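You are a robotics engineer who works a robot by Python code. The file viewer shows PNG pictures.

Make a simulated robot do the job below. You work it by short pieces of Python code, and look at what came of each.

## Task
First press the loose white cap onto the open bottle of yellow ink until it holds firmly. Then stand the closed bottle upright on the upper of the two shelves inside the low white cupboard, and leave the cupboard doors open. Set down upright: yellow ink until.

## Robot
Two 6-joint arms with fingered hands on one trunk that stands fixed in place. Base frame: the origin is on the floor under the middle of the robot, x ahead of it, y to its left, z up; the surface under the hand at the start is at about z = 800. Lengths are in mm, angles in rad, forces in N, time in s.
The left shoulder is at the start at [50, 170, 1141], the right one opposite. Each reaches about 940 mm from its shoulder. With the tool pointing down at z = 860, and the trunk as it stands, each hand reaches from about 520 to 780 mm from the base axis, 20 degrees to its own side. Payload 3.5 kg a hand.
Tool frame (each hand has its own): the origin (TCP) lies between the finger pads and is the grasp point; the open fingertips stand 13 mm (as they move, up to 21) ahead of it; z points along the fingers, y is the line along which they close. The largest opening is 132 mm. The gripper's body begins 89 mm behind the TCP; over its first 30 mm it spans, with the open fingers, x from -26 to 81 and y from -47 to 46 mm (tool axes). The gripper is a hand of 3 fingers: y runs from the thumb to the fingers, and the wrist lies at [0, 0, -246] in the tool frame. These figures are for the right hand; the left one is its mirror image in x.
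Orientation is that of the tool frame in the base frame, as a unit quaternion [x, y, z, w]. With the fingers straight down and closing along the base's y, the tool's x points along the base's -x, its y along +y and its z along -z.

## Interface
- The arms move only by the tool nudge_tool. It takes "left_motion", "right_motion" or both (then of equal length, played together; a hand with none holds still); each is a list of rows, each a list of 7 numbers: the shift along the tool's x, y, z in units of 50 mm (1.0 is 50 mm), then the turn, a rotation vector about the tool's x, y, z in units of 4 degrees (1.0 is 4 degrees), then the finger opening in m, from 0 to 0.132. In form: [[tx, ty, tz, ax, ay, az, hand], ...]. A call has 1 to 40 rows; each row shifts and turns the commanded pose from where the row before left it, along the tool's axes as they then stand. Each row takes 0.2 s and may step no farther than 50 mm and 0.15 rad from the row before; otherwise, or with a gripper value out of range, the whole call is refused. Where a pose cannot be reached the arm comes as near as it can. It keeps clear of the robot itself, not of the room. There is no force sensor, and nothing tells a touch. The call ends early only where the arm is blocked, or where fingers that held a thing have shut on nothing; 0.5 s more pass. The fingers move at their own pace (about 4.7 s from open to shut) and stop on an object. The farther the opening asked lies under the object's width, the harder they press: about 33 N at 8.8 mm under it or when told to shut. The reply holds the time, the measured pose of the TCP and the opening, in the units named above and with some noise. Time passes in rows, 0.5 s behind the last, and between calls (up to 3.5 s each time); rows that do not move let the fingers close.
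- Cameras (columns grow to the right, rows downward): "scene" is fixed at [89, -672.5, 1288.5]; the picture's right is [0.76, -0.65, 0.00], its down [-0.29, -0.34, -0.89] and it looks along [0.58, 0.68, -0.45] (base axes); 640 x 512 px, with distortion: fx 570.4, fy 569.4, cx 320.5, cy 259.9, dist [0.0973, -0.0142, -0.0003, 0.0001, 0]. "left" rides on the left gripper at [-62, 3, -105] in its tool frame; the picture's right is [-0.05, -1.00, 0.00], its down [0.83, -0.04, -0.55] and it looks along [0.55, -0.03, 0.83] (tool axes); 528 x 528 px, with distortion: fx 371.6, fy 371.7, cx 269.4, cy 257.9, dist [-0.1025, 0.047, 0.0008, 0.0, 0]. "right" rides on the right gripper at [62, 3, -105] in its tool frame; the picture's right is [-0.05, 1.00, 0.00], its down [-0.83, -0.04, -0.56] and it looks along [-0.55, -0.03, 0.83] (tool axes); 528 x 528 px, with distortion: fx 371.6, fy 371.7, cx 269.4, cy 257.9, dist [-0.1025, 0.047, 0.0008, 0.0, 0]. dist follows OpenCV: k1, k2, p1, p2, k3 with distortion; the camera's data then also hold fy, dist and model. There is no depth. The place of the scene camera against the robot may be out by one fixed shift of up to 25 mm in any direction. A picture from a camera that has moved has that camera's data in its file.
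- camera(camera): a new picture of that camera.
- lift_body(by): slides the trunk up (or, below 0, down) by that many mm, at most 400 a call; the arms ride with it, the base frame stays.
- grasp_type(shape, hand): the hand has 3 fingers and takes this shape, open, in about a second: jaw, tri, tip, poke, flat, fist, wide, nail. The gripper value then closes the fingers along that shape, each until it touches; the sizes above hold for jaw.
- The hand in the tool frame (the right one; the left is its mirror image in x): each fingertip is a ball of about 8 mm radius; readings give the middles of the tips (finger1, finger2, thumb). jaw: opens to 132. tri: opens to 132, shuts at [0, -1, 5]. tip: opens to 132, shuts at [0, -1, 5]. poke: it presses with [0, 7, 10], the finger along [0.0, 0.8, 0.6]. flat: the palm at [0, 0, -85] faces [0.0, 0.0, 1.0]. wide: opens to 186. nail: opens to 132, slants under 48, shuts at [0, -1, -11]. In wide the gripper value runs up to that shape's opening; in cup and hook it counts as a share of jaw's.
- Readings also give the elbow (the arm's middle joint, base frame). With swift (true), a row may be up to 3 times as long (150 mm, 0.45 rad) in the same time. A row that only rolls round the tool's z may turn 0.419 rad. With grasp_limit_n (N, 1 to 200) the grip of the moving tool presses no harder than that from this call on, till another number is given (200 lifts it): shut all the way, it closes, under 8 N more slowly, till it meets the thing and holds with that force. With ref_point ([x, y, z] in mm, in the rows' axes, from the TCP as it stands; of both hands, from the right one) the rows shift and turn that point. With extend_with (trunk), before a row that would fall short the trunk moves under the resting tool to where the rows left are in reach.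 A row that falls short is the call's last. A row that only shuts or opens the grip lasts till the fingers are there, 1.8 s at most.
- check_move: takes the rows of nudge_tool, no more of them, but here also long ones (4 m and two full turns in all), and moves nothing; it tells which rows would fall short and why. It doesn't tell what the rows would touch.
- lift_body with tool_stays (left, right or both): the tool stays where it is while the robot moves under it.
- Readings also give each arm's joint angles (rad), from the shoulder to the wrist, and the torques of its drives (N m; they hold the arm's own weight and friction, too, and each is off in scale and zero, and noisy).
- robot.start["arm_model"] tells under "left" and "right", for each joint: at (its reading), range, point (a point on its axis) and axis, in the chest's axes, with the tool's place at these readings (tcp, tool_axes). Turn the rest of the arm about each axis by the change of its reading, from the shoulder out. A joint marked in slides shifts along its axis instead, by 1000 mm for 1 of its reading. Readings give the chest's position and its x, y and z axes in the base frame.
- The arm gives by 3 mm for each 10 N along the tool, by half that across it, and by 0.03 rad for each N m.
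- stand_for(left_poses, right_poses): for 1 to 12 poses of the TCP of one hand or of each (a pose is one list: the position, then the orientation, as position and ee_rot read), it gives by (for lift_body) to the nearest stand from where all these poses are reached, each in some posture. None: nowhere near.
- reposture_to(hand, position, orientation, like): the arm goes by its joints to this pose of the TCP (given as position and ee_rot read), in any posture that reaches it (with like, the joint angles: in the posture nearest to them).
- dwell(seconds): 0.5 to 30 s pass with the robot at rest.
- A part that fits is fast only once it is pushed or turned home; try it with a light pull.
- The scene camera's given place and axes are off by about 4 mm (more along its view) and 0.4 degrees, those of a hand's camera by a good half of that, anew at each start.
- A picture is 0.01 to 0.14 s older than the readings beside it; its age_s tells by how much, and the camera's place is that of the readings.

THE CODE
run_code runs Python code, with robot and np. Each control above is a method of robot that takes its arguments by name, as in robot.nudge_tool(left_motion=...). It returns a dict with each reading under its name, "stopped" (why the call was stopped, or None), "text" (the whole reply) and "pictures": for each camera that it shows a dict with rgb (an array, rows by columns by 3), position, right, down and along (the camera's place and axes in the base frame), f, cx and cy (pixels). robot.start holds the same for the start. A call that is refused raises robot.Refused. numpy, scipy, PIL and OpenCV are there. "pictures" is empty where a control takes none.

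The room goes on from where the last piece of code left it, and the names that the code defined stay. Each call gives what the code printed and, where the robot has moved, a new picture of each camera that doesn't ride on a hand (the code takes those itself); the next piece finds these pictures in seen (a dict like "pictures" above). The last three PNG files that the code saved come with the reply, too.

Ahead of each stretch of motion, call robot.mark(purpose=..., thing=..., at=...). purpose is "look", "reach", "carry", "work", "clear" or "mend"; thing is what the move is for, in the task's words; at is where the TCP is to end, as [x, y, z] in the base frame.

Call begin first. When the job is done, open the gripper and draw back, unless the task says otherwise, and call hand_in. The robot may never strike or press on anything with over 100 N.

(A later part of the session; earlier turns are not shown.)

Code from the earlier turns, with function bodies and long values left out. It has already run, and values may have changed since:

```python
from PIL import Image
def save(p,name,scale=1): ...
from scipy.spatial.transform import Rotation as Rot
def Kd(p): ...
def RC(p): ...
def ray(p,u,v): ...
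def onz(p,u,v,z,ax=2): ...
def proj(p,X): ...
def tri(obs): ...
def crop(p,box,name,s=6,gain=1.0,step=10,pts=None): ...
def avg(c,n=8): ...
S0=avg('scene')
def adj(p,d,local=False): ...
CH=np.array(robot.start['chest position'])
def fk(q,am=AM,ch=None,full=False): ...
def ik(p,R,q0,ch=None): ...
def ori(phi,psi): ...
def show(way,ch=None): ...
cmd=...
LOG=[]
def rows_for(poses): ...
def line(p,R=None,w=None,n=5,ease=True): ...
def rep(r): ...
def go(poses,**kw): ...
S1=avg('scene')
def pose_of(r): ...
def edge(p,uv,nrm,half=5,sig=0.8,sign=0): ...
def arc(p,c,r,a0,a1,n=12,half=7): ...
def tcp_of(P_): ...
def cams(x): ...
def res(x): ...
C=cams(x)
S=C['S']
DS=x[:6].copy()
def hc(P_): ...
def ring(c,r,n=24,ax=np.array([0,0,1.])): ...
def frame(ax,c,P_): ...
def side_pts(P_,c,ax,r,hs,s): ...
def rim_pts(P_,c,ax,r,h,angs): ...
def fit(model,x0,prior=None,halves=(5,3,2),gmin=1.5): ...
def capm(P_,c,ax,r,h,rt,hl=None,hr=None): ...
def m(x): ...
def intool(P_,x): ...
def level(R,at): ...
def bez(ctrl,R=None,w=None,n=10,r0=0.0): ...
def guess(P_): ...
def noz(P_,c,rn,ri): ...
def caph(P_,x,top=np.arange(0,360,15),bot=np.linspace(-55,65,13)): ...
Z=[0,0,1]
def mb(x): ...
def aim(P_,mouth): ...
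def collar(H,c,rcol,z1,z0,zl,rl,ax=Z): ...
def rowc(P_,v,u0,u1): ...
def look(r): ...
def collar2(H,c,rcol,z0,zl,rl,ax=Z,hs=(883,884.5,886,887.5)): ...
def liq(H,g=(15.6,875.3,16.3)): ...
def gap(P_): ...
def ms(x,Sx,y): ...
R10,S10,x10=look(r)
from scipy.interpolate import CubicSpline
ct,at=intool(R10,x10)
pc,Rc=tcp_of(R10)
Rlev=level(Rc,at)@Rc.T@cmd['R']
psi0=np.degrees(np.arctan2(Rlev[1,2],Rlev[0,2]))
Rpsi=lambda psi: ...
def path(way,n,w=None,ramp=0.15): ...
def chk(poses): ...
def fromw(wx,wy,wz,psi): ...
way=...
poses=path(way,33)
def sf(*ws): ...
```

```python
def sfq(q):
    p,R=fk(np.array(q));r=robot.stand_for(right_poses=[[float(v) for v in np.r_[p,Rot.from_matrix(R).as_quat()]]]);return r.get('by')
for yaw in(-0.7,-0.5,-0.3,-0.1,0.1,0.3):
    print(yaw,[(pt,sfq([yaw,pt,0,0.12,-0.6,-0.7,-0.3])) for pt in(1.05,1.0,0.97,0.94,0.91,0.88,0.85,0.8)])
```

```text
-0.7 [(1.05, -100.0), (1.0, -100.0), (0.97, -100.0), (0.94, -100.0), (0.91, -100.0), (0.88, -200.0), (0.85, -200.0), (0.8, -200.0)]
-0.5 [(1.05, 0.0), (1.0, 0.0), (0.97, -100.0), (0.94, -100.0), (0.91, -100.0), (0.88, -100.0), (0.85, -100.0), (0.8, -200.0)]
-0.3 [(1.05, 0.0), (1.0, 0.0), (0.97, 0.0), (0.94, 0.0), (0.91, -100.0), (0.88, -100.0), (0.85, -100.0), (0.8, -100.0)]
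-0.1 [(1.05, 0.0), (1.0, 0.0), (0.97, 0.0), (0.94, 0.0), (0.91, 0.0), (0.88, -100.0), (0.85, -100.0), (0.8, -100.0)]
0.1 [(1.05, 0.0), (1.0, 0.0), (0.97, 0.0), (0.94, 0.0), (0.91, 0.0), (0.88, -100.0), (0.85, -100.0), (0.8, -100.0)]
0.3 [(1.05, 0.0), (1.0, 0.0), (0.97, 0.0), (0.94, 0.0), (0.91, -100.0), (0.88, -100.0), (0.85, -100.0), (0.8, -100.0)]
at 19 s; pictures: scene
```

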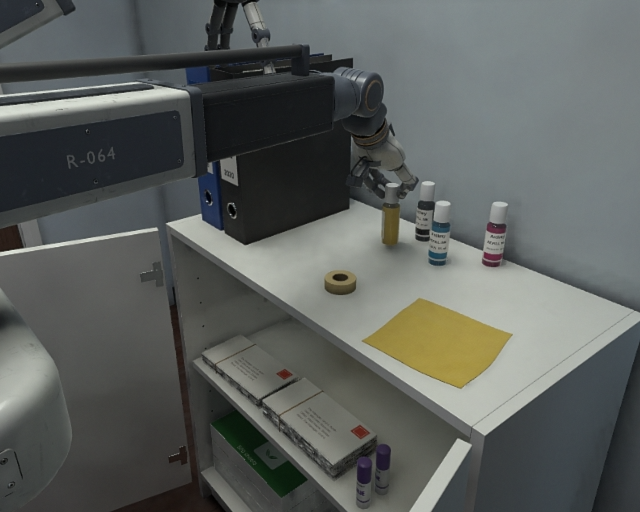

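```python
way=[fromw(*k) for k in[(630,-24,1146,8),(535,-27,1155,-17),(466,-12,1152,-46),(433,15,1132,-65),(415,28,1050,-68),(396,2,962,-63),(388,-50,900,-55)]]
poses=path(way,28);chk(poses)
print('binder top',tri([(S,224.5,71.5),(C['L'],109,164)]))
Ll=LOG[-1][1];RL=Rot.from_quat(Ll['left_ee_rot']).as_matrix()
dL=np.array([-62,0,-36.]);ss=np.diff((1-np.cos(np.pi*np.arange(9)/8))/2)
lrows=[[0.,0,0,0,0,0,0.132]]*20+[[float(v) for v in np.r_[RL.T@dL*s/50,0,0,0,0.132]] for s in ss]
print(robot.check_move(right_motion=rows_for(poses),left_motion=lrows)['text'])
crop(S1,(170,0,370,120),'a.png',5,1.6)
```

```text
[809.  12. 917.] [-0.228  1.525  0.     0.215  0.031 -0.888 -1.564] knuckle [778.  69. 962.]
[799.   8. 926.] [-0.233  1.54   0.     0.204  0.001 -0.903 -1.512] knuckle [770.  66. 972.]
[784.   1. 940.] [-0.241  1.562  0.     0.188 -0.046 -0.926 -1.434] knuckle [759.  61. 985.]
[766.  -8. 952.] [-0.251  1.582  0.     0.169 -0.102 -0.952 -1.338] knuckle [745.  53. 997.]
[747. -19. 959.] [-0.259  1.594  0.     0.15  -0.162 -0.976 -1.234] knuckle [ 731.   43. 1004.]
[728. -32. 961.] [-0.267  1.6    0.     0.132 -0.223 -0.999 -1.127] knuckle [ 717.   32. 1007.]
[708. -46. 961.] [-0.274  1.6    0.     0.114 -0.283 -1.023 -1.019] knuckle [ 703.   19. 1006.]
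[689. -59. 958.] [-0.282  1.597  0.     0.097 -0.34  -1.05  -0.911] knuckle [ 690.    5. 1004.]
[670. -72. 956.] [-0.29   1.593  0.     0.082 -0.393 -1.081 -0.806] knuckle [ 676.   -8. 1002.]
[651. -84. 954.] [-0.299  1.59   0.     0.069 -0.441 -1.118 -0.705] knuckle [ 663.  -20. 1000.]
[632. -94. 953.] [-0.309  1.589  0.     0.057 -0.483 -1.161 -0.606] knuckle [650. -32. 999.]
[ 613. -103.  953.] [-0.323  1.588  0.     0.046 -0.522 -1.211 -0.507] knuckle [636. -43. 999.]
[ 593. -110.  953.] [-0.339  1.589  0.     0.036 -0.556 -1.269 -0.406] knuckle [622. -53. 999.]
[ 572. -115.  953.] [-0.359  1.59   0.     0.027 -0.586 -1.335 -0.301] knuckle [607. -61. 999.]
[ 550. -119.  954.] [-0.383  1.592  0.     0.02  -0.61  -1.41  -0.192] knuckle [ 590.  -68. 1000.]
[ 528. -120.  952.] [-0.408  1.588  0.     0.014 -0.626 -1.483 -0.082] knuckle [573. -74. 998.]
[ 508. -119.  945.] [-0.433  1.572  0.     0.009 -0.633 -1.538  0.022] knuckle [557. -77. 991.]
[ 492. -116.  929.] [-0.456  1.536  0.     0.006 -0.633 -1.562  0.116] knuckle [543. -78. 976.]
[ 480. -111.  904.] [-0.476  1.477 -0.     0.004 -0.63  -1.547  0.197] knuckle [534. -75. 950.]
[ 473. -108.  874.] [-0.492  1.404 -0.     0.005 -0.63  -1.503  0.261] knuckle [527. -72. 920.]
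[ 468. -107.  842.] [-0.499  1.328 -0.     0.006 -0.634 -1.441  0.307] knuckle [521. -71. 888.]
[ 464. -111.  812.] [-0.496  1.255 -0.     0.007 -0.644 -1.369  0.333] knuckle [517. -74. 858.]
[ 462. -119.  784.] [-0.482  1.185 -0.     0.007 -0.662 -1.287  0.342] knuckle [513. -80. 830.]
[ 462. -130.  758.] [-0.455  1.12  -0.     0.007 -0.686 -1.197  0.335] knuckle [512. -90. 804.]
[ 465. -144.  735.] [-0.418  1.061 -0.     0.008 -0.716 -1.104  0.314] knuckle [ 512. -101.  781.]
[ 468. -157.  717.] [-0.38   1.016 -0.     0.01  -0.745 -1.024  0.29 ] knuckle [ 514. -112.  763.]
[ 470. -166.  705.] [-0.352  0.987 -0.     0.012 -0.766 -0.969  0.272] knuckle [ 515. -120.  752.]
[ 471. -169.  701.] [-0.342  0.977 -0.     0.013 -0.773 -0.951  0.266] knuckle [ 515. -122.  748.]
every row is in reach
right fingertips at the last pose, as now bent (base frame): [[483.0, -152.0, 693.0], [492.0, -170.0, 707.0], [457.0, -178.0, 700.0]]
binder top (array([ 595.958,  206.843, 1117.44 ]), [4.8, 4.8])
every row is in reach
left fingertips at the last pose, as now bent (base frame): [[534.0, 220.0, 1099.0], [510.0, 220.0, 1099.0], [522.0, 71.0, 1100.0]]
right fingertips at the last pose, as now bent (base frame): [[483.0, -152.0, 693.0], [492.0, -170.0, 707.0], [457.0, -178.0, 700.0]]
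at 19 s; pictures: scene, a.png
```

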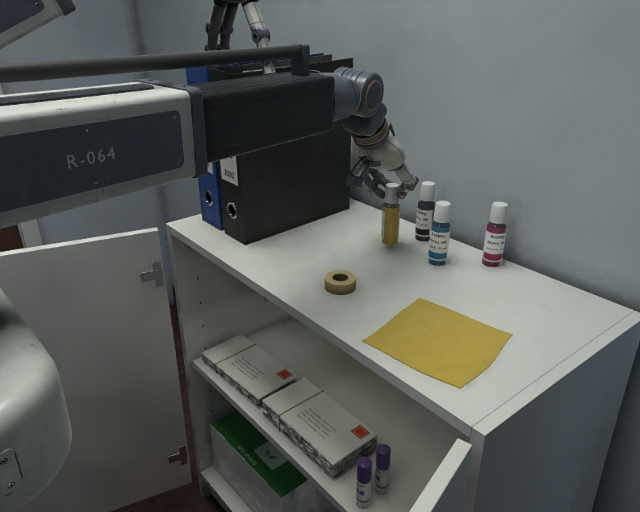

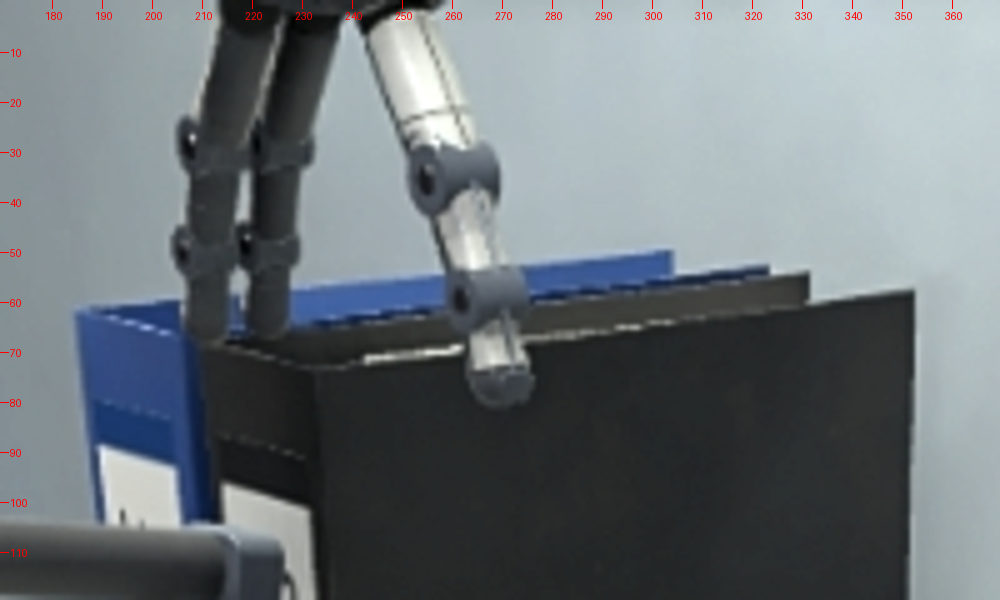

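```python
print('binder top',tri([(S,232,73),(C['L'],109,164)]))
robot.mark(purpose='carry',thing='closed bottle of yellow ink to the upper shelf',at=[595,-280,549])
r=go(poses,left_motion=lrows)
R11=avg('right');H11=hc(R11);S11=adj(avg('scene'),DS)
x11,obs=fit(lambda x:caph(H11,x),guess(R11),halves=(5,3,2));intool(R11,x11);gap(R11)
crop(R11,(0,0,528,528),'a.png',2,1.3,40)
```

```text
binder top (array([ 601.389,  202.36 , 1117.947]), [1.1, 1.1])
stopped None t 25.8 pos [468.2, -168.5, 704.5] err [-3.1  0.4  3.1] rot err deg [-0.08  0.13 -0.19] w 21.8
 tips [[12.1, 18.8, 4.7], [-11.8, 18.4, 5.3], [-0.8, -16.1, 2.9]] 
 q [-0.347, 0.983, 0.0, 0.009, -0.77, -0.963, 0.267] 
 tau [1.89, 8.8, 0.56, -13.29, -0.65, -0.11, -0.02] chest [1.6, -0.1, 1139.7] left [523.1, 145.0, 1102.3]
fit [ 470.616 -167.809  682.538    0.011    0.013] sd [0.069 0.115 0.064 0.002 0.002] rms px 0.24 52
in tool: mouth [10.875  1.875 18.956] axis [-0.584  0.056 -0.81 ] tilt deg [0.613 0.771]
px: cap rim 156.7 ink line 131.28 label 109.17 gap 25.42 47.53
at 26 s; pictures: scene, a.png
```

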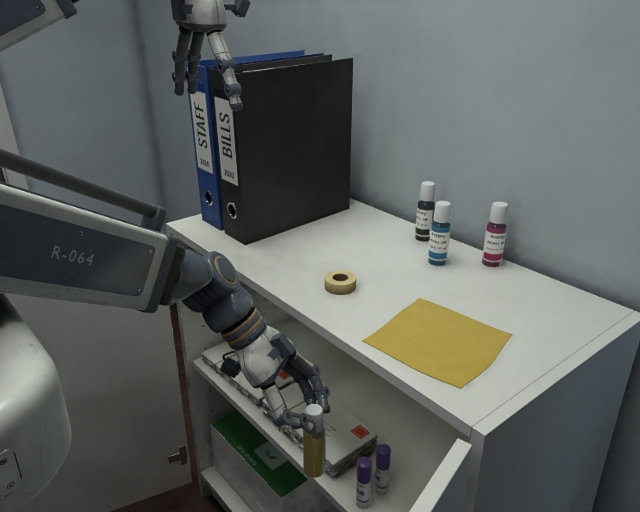

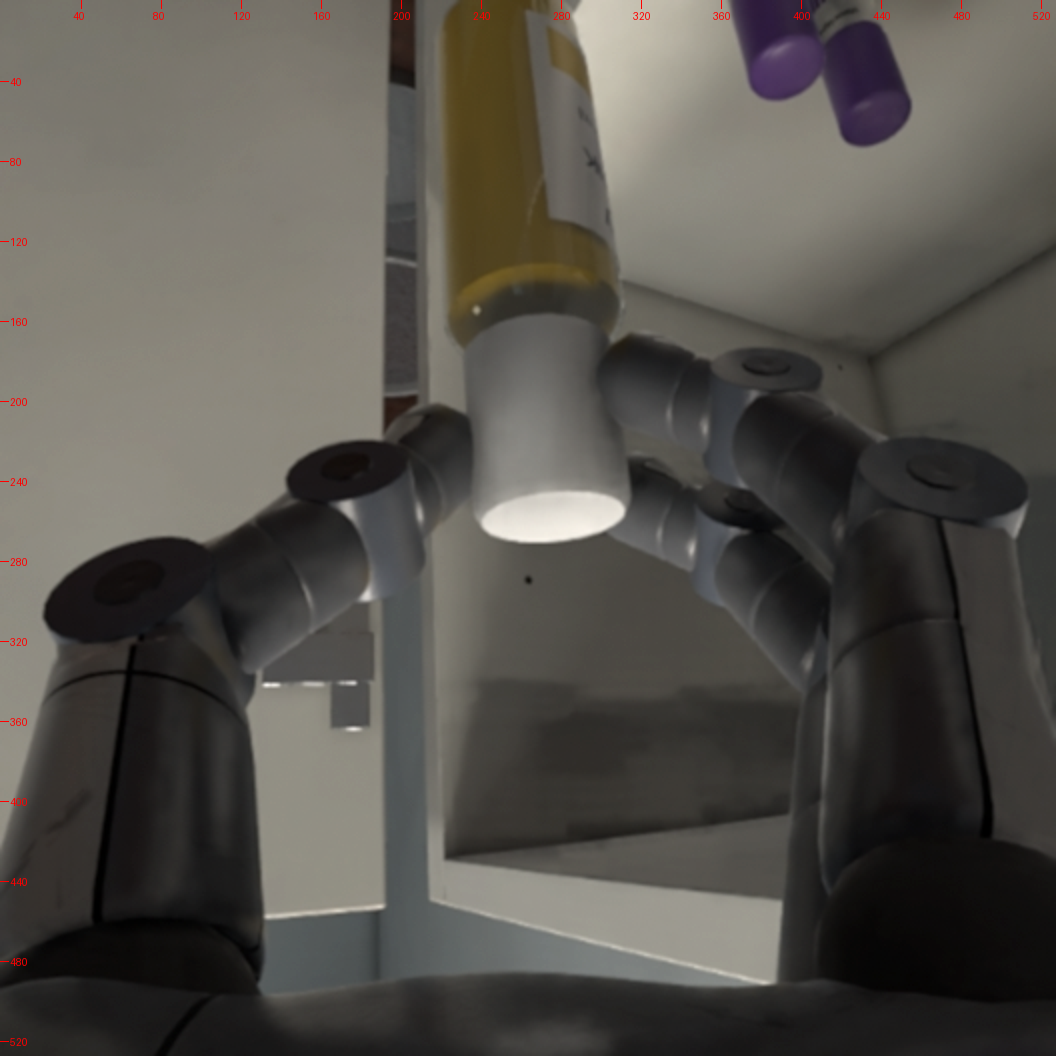

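```python
robot.mark(purpose='carry',thing='closed bottle of yellow ink to the upper shelf',at=[595,-280,549])
r=robot.lift_body(by=-120);cmd['p']=cmd['p']+[0,0,-120];CH=CH+[0,0,-120];LOG.append((dict(cmd),r));rep(r)
R12=avg('right');H12=hc(R12);S12=adj(avg('scene'),DS)
x12,obs=fit(lambda x:caph(H12,x),guess(R12),halves=(5,3,2));intool(R12,x12);gap(R12)
print(tcp_of(R12)[0])
ln=[[x_,-381.7,444] for x_ in range(550,930,20)]+[[547,y_,444] for y_ in range(-380,-100,20)]
crop(R12,(150,0,528,300),'a.png',3,1.3,20,pts=proj(H12,np.vstack([ln,ring([597,-280,444],17)])))
crop(R11,(280,0,528,200),'b.png',4,1.5,20,pts=proj(H11,ln))
```

```text
stopped None t 28.0 pos [467.6, -167.4, 583.7] err [-3.7  1.5  2.3] rot err deg [-0.08  0.13 -0.19] w 21.8
 tips [[12.1, 18.8, 4.7], [-11.8, 18.4, 5.3], [-0.8, -16.1, 2.9]] 
 q [-0.347, 0.983, 0.0, 0.007, -0.77, -0.962, 0.267] 
 tau [2.0, 8.21, 0.55, -13.09, -0.7, 0.02, 0.02] chest [1.0, 0.4, 1022.3] left [521.5, 146.3, 984.2]
fit [ 469.986 -167.579  564.392    0.007    0.011] sd [0.071 0.115 0.064 0.002 0.002] rms px 0.18 49
in tool: mouth [10.905  1.916 18.949] axis [-0.585  0.053 -0.81 ] tilt deg [0.375 0.61 ]
px: cap rim 156.67 ink line 131.25 label 109.17 gap 25.42 47.51
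[ 466.343 -167.     586.027]
at 28 s; pictures: scene, a.png, b.png
```

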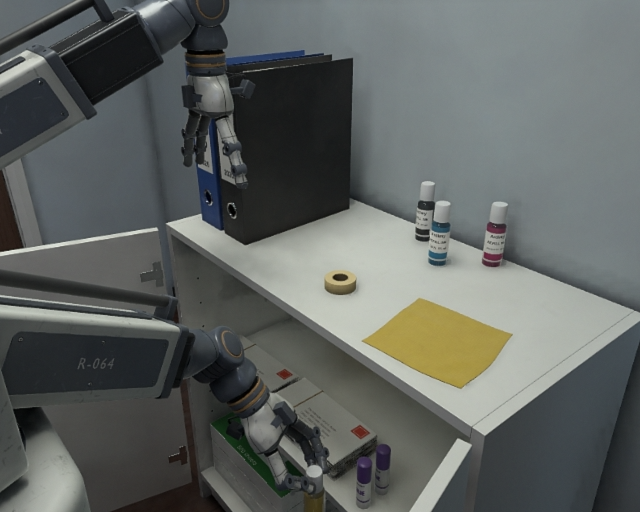

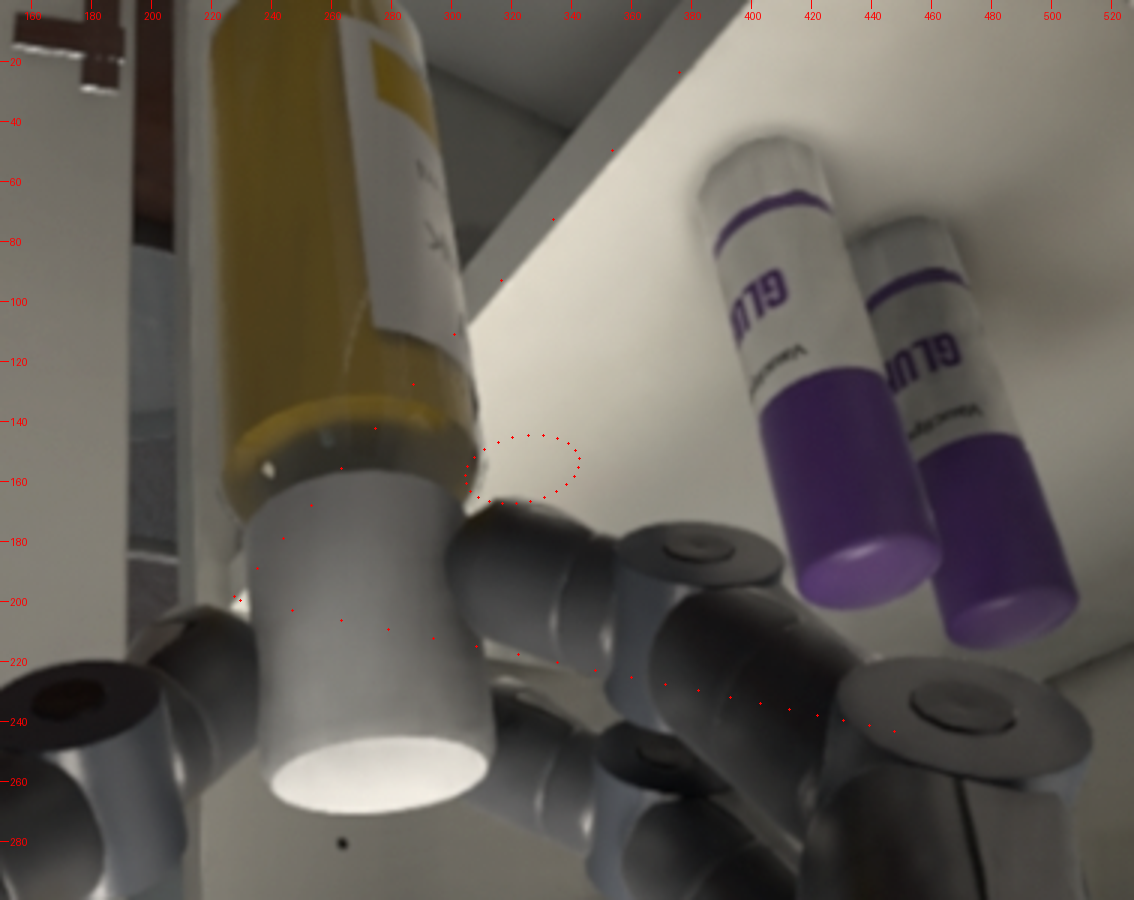

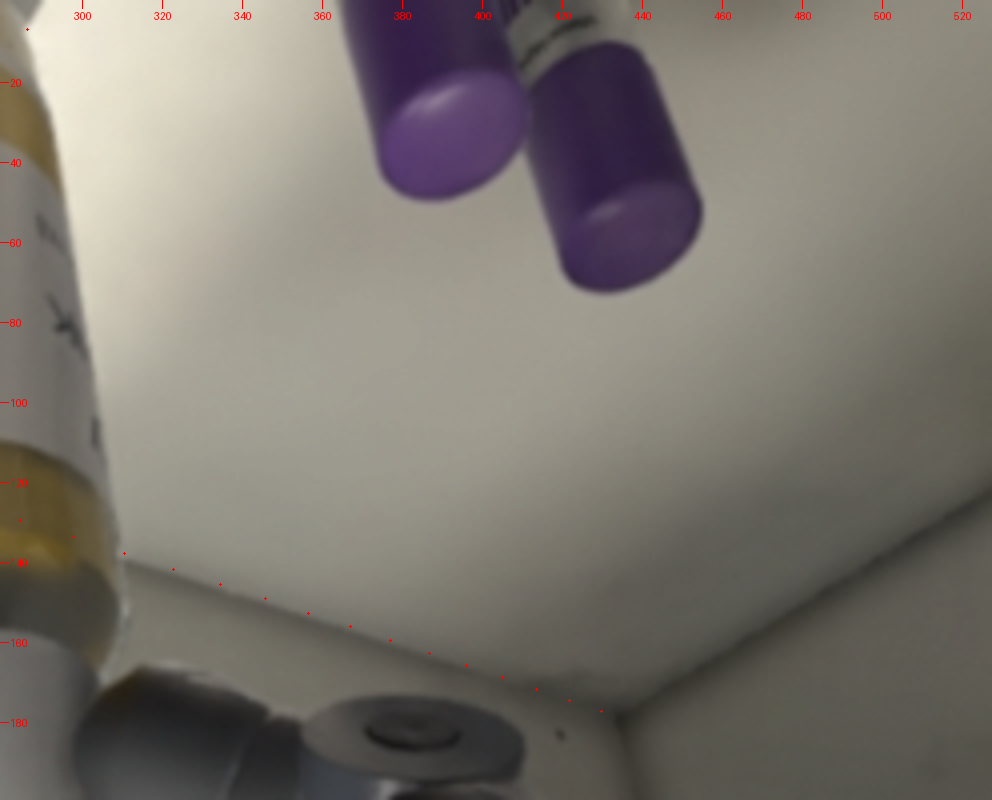

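```python
g1=tri([(H11,392.5,33),(H12,438.3,190.3)]);g2=tri([(H11,437,58.5),(H12,486.5,204.7)]);print(g1,g2,tri([(H11,392.5,33),(H12,438.3,190.3),(S,364,461.5)]))
gx,og=fit(lambda x:[(H12,)+side_pts(H12,np.r_[x[:2],0],Z,x[2],np.linspace(503,532,10),s) for s in(1,-1)]+[(H11,)+side_pts(H11,np.r_[x[:2],0],Z,x[2],np.linspace(510,532,6),1)]+[(H,)+rim_pts(H,np.r_[x[:2],0],Z,x[2]-.7,x[3],np.linspace(120,240,8)) for H in(H11,H12)]+[(H12,)+rim_pts(H12,np.r_[x[:2],0],Z,x[2]-.5,x[4],np.linspace(-60,60,8))],np.r_[g1[0][:2],13,g1[0][2],445])
print([onz(H12,*edge(H12,uv,(.7,.7),4)[0],gx[4]) for uv in[(376,23),(334,73),(316,94)]])
ct,at=intool(R12,x12)
pc,Rc=tcp_of(R12);Rlev=level(Rc,at)@Rc.T@cmd['R']
psi0=np.degrees(np.arctan2(Rlev[1,2],Rlev[0,2]));print(psi0,np.degrees(np.arcsin(-Rlev[2,2])),'base below tcp',Rlev@ct-[0,0,83.6])
poses=path([(540,-228,577,-37),(600,-278,563,-22)],11,ramp=0.35);chk(poses)
print([ (p-246*R[:,2]).round() for p,R,w in poses[-3:]])
```

```text
(array([ 573.859, -168.202,  545.233]), [0.0, 0.0]) (array([ 618.994, -168.319,  544.454]), [0.2, 0.2]) (array([ 576.344, -169.638,  543.411]), [0.9, 0.4, 0.6])
fit [ 574.686 -168.302   12.078  546.356  447.105] sd [0.24  0.152 0.044 0.203 0.504] rms px 0.45 41
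[array([ 546.367, -158.659,  447.105]), array([ 546.249, -198.573,  447.105]), array([ 546.228, -219.051,  447.105])]
in tool: mouth [10.905  1.916 18.949] axis [-0.585  0.053 -0.81 ] tilt deg [0.375 0.61 ]
-54.09317205111471 54.11500448302242 base below tcp [   3.858   -0.252 -105.203]
[ 474. -172.  581.] [-0.33   0.977  0.     0.013 -0.777 -0.935  0.247] knuckle [ 518. -124.  628.]
[ 483. -179.  581.] [-0.297  0.977  0.     0.014 -0.784 -0.892  0.193] knuckle [ 525. -130.  628.]
[ 496. -191.  581.] [-0.246  0.979  0.     0.015 -0.788 -0.828  0.107] knuckle [ 535. -140.  627.]
[ 512. -204.  580.] [-0.187  0.982  0.     0.018 -0.782 -0.753 -0.002] knuckle [ 547. -150.  627.]
[ 527. -217.  579.] [-0.126  0.986  0.     0.024 -0.76  -0.681 -0.124] knuckle [ 558. -161.  625.]
[ 543. -230.  577.] [-0.067  0.991  0.     0.031 -0.72  -0.612 -0.26 ] knuckle [ 570. -173.  623.]
[ 559. -244.  573.] [-0.01   0.997  0.     0.04  -0.657 -0.549 -0.415] knuckle [ 582. -184.  620.]
[ 574. -257.  570.] [ 0.045  1.003  0.     0.052 -0.569 -0.495 -0.59 ] knuckle [ 594. -196.  617.]
[ 588. -268.  566.] [ 0.089  1.01   0.     0.063 -0.47  -0.457 -0.761] knuckle [ 604. -206.  613.]
[ 597. -275.  564.] [ 0.118  1.014  0.     0.071 -0.392 -0.437 -0.886] knuckle [ 610. -213.  611.]
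[ 600. -278.  563.] [ 0.128  1.016  0.     0.074 -0.362 -0.431 -0.932] knuckle [ 613. -216.  610.]
every row is in reach
right fingertips at the last pose, as now bent (base frame): [[600.0, -256.0, 555.0], [616.0, -267.0, 569.0], [592.0, -292.0, 562.0]]
[array([ 457., -207.,  766.]), array([ 464., -219.,  763.]), array([ 466., -224.,  762.])]
at 28 s; pictures: scene
```

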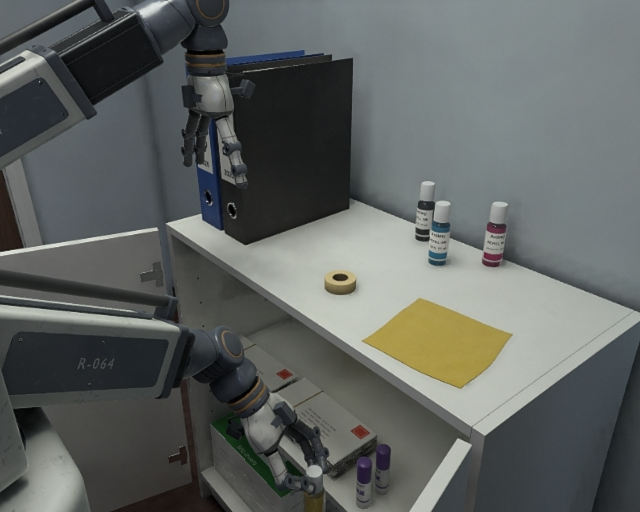

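```python
robot.mark(purpose='carry',thing='closed bottle of yellow ink to the upper shelf',at=[596,-278,551])
poses=path([(538,-230,577,-37),(597,-278,561,-22)],11,ramp=0.35)
r=go(poses)
R13=avg('right');H13=hc(R13);S13=adj(avg('scene'),DS)
x13,obs=fit(lambda x:caph(H13,x),guess(R13),halves=(5,3,2));intool(R13,x13);gap(R13)
print(tcp_of(R13)[0],'base z',x13[2]-83.6)
ln=[[x_,-381.7,447] for x_ in range(550,930,20)]+[[546,y_,447] for y_ in range(-380,-100,20)]
crop(R13,(0,0,528,400),'a.png',2,1.3,40,pts=proj(H13,np.vstack([ln[:19],ring(np.r_[x13[:2],447],17)])))
```

```text
stopped None t 30.5 pos [593.3, -276.8, 562.7] err [-3.7  1.2  1.7] rot err deg [ 0.04  0.1  -0.09] w 21.8
 tips [[12.1, 18.8, 4.7], [-11.8, 18.4, 5.3], [-0.8, -16.1, 2.9]] 
 q [0.127, 1.012, 0.0, 0.066, -0.365, -0.429, -0.925] 
 tau [1.91, 10.79, 0.5, -13.2, -0.24, 0.7, 0.02] chest [1.2, 0.1, 1022.3] left [521.7, 144.8, 984.4]
fit [ 596.411 -274.885  541.384    0.008   -0.   ] sd [0.128 0.092 0.087 0.003 0.003] rms px 0.32 49
in tool: mouth [10.935  1.804 18.983] axis [-0.588  0.058 -0.807] tilt deg [ 0.467 -0.003]
px: cap rim 156.82 ink line 131.5 label 109.2 gap 25.32 47.62
[ 593.11  -276.573  563.05 ] base z 457.78367356212266
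at 31 s; pictures: scene, a.png
```

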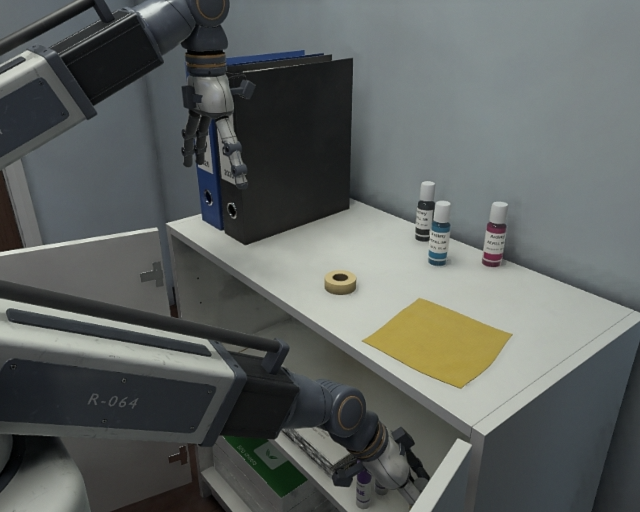

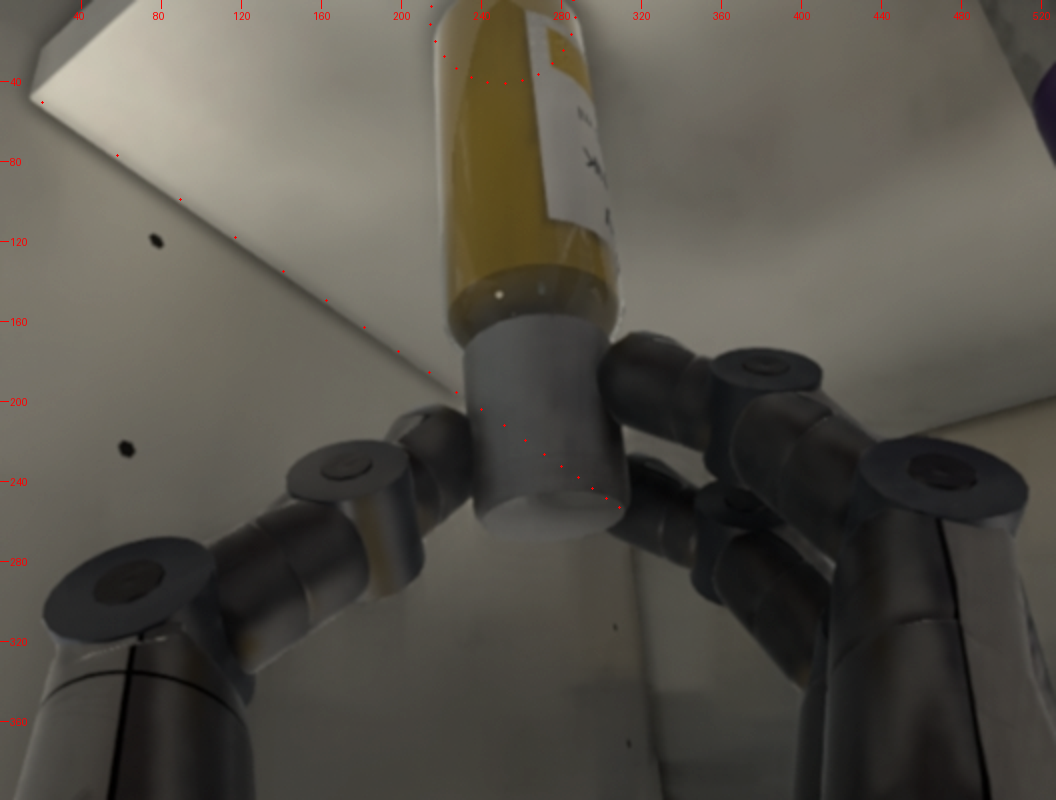

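```python
tau1=np.array(LOG[-1][1]['right_joint torques']);p5=cmd['p'].copy()
robot.mark(purpose='carry',thing='closed bottle of yellow ink to the upper shelf',at=[594,-277,552])
r=go([(p5+[0,0,-dz],cmd['R'],0.) for dz in(3,7,10,12.5,14)])
print('dtau',np.array(r['right_joint torques'])-tau1)
R14=avg('right');H14=hc(R14)
x14,obs=fit(lambda x:caph(H14,x),guess(R14),halves=(5,3,2));intool(R14,x14);gap(R14)
print(tcp_of(R14)[0],'base z',x14[2]-83.6)
crop(R14,(0,0,528,400),'a.png',2,1.5,40)
```

```text
stopped None t 31.8 pos [593.9, -275.5, 553.8] err [-3.1  2.5  6.8] rot err deg [ 0.05 -0.15 -0.32] w 21.5
 tips [[12.1, 18.8, 4.7], [-11.8, 18.4, 5.3], [-0.8, -16.1, 2.9]] 
 q [0.127, 0.995, 0.0, 0.072, -0.384, -0.408, -0.904] 
 tau [2.39, 3.8, 0.47, -6.59, 0.09, -0.66, -0.01] chest [0.5, 0.5, 1022.5] left [521.8, 144.1, 984.7]
dtau [ 0.48 -6.99 -0.03  6.61  0.33 -1.36 -0.03]
fit [ 595.469 -275.389  532.875    0.006   -0.001] sd [0.127 0.092 0.097 0.004 0.003] rms px 0.35 51
in tool: mouth [10.708  1.882 18.408] axis [-0.59   0.061 -0.805] tilt deg [ 0.317 -0.067]
px: cap rim 158.0 ink line 132.73 label 110.4 gap 25.27 47.6
[ 592.163 -277.231  553.916] base z 449.275343285096
at 32 s; pictures: scene, a.png
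```

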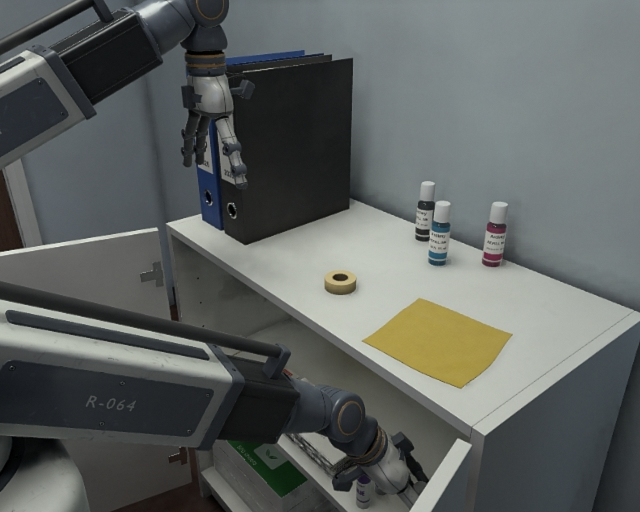

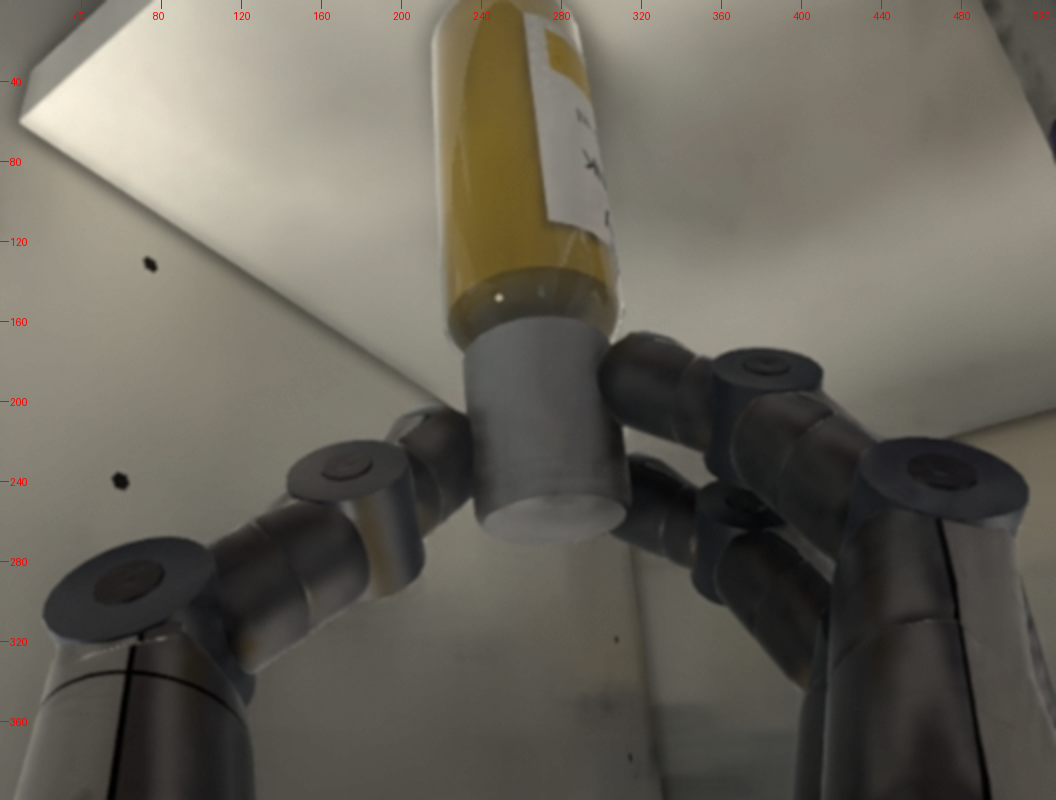

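```python
robot.mark(purpose='clear',thing='closed bottle of yellow ink',at=[488,-203,580])
p6=cmd['p']+[0,0,4.0]
pre=[(p6,cmd['R'],0.0),(p6,cmd['R'],0.020),(p6,cmd['R'],0.058)]
keep=dict(cmd);cmd['p']=p6;cmd['w']=0.058
out=path([(562,-262,562,-25),(488,-200,579,-49)],11,ramp=0.35)
cmd.update(keep)
c=robot.check_move(right_motion=rows_for(pre+out))['text'];print(c)
bx=np.array([598.5,-277.5])
for p,R,w in out[:6]: print([round(float(np.linalg.norm((p+R@np.array(t))[:2]-bx)-13.4-9),1) for t in([12,37,5],[-12,37,5],[0,-38,4])])
if c.startswith('every'):
    r=go(pre+out)
    R15=avg('right');H15=hc(R15);S15=adj(avg('scene'),DS)
    Image.fromarray(np.clip(R15['rgb']*1.4,0,255).astype(np.uint8)[::-1,::-1]).resize((1056,1056),Image.LANCZOS).save('a.png')
```

```text
every row is in reach
right fingertips at the last pose, as now bent (base frame): [[497.0, -182.0, 571.0], [507.0, -199.0, 585.0], [473.0, -210.0, 578.0]]
[15.8, 13.7, 16.8]
[20.2, 12.4, 20.2]
[30.4, 16.7, 29.8]
[44.2, 27.4, 43.8]
[58.1, 39.9, 58.6]
[71.1, 52.2, 73.4]
stopped None t 36.2 pos [485.4, -199.8, 580.2] err [-2.6  0.2  1.2] rot err deg [ 0.03 -0.08  0.13] w 57.4
 tips [[12.1, 36.7, 5.7], [-11.1, 36.8, 4.7], [0.2, -38.7, 3.7]] 
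 q [-0.229, 0.969, 0.0, 0.003, -0.792, -0.813, 0.127] 
 tau [2.5, 8.71, 0.43, -13.29, -0.4, 0.11, -0.06] chest [1.0, 0.3, 1022.3] left [522.3, 144.0, 984.5]
at 36 s; pictures: scene, a.png
```

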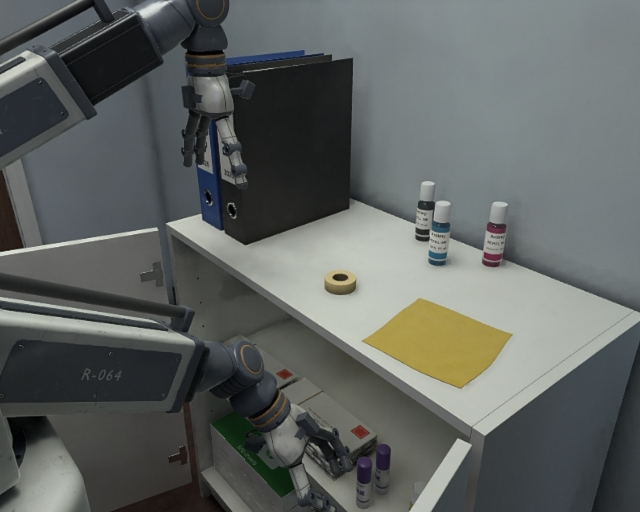

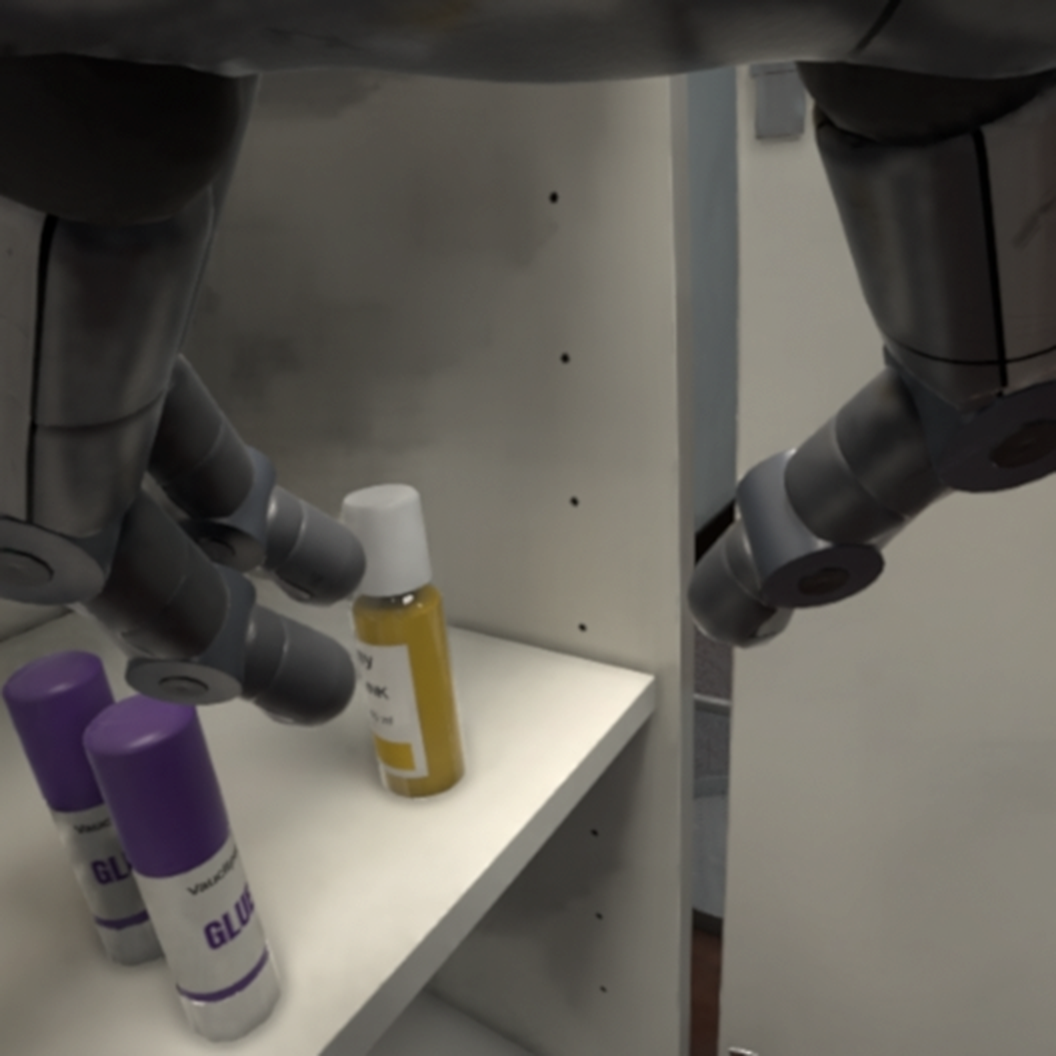

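```python
c0=onz(H15,337,279,449+115);print(c0)
P3=np.vstack([ring(np.r_[c0[:2],449],16),ring(np.r_[c0[:2],449+83.6],13.4),ring(c0,12)])
crop(R15,(270,110,390,300),'a.png',5,1.4,pts=proj(H15,P3))
Image.fromarray(np.clip(np.abs(S15['f32']-S0['f32'])*3,0,255).astype(np.uint8)).resize((1280,1024)).save('b.png')
```

```text
[ 593.785 -272.715  564.   ]
at 36 s; pictures: a.png, b.png
```

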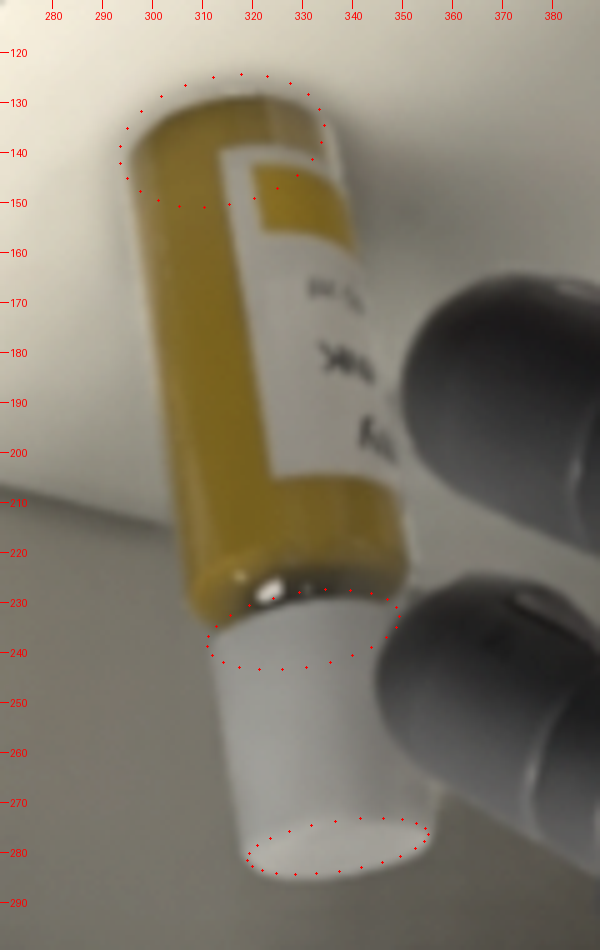

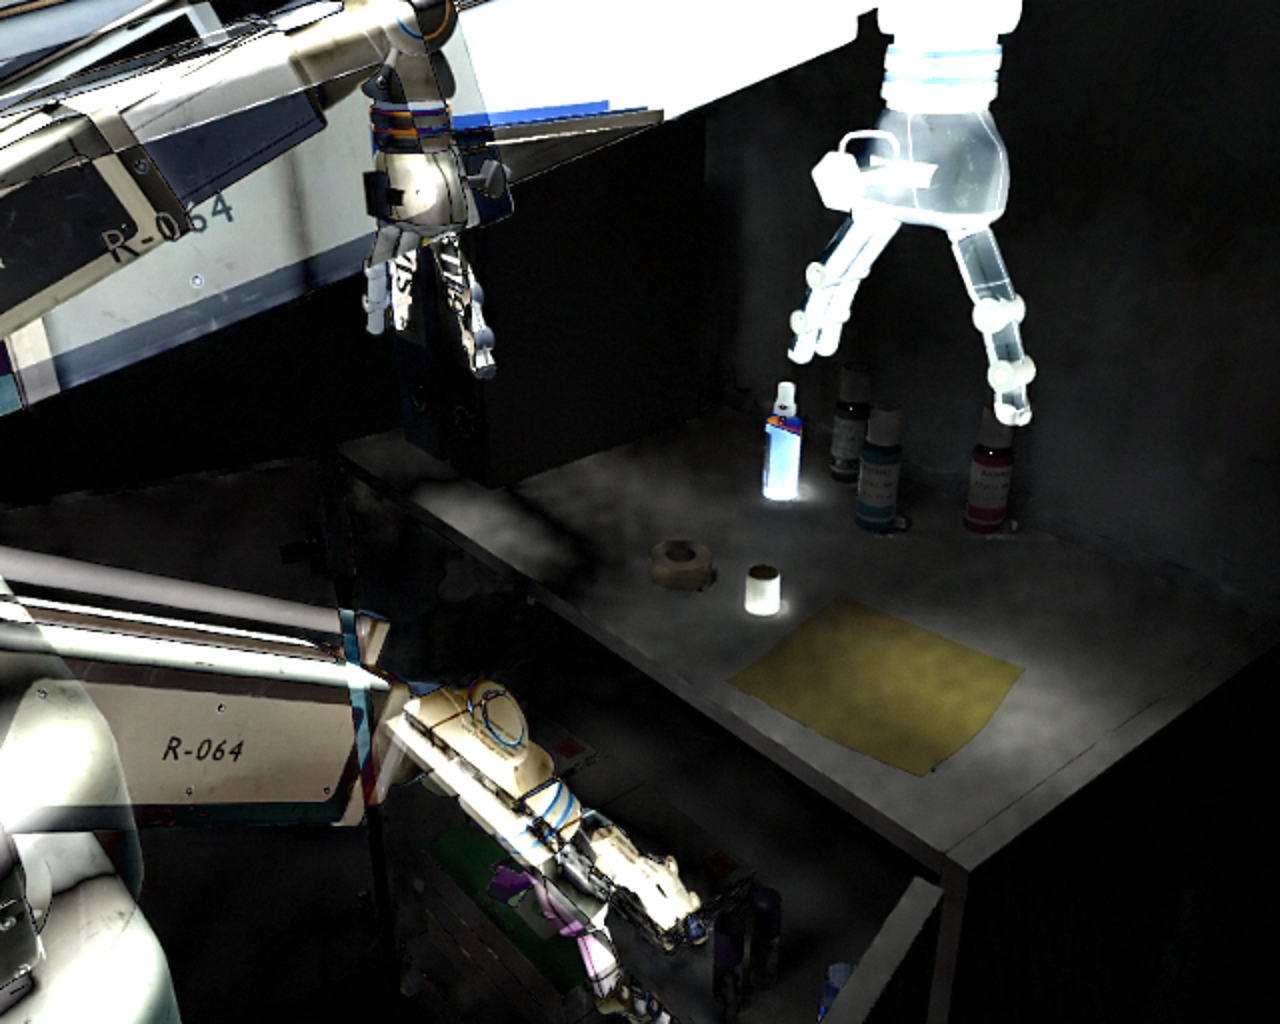

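Request:
hand_in()

```text
Handed in.
```

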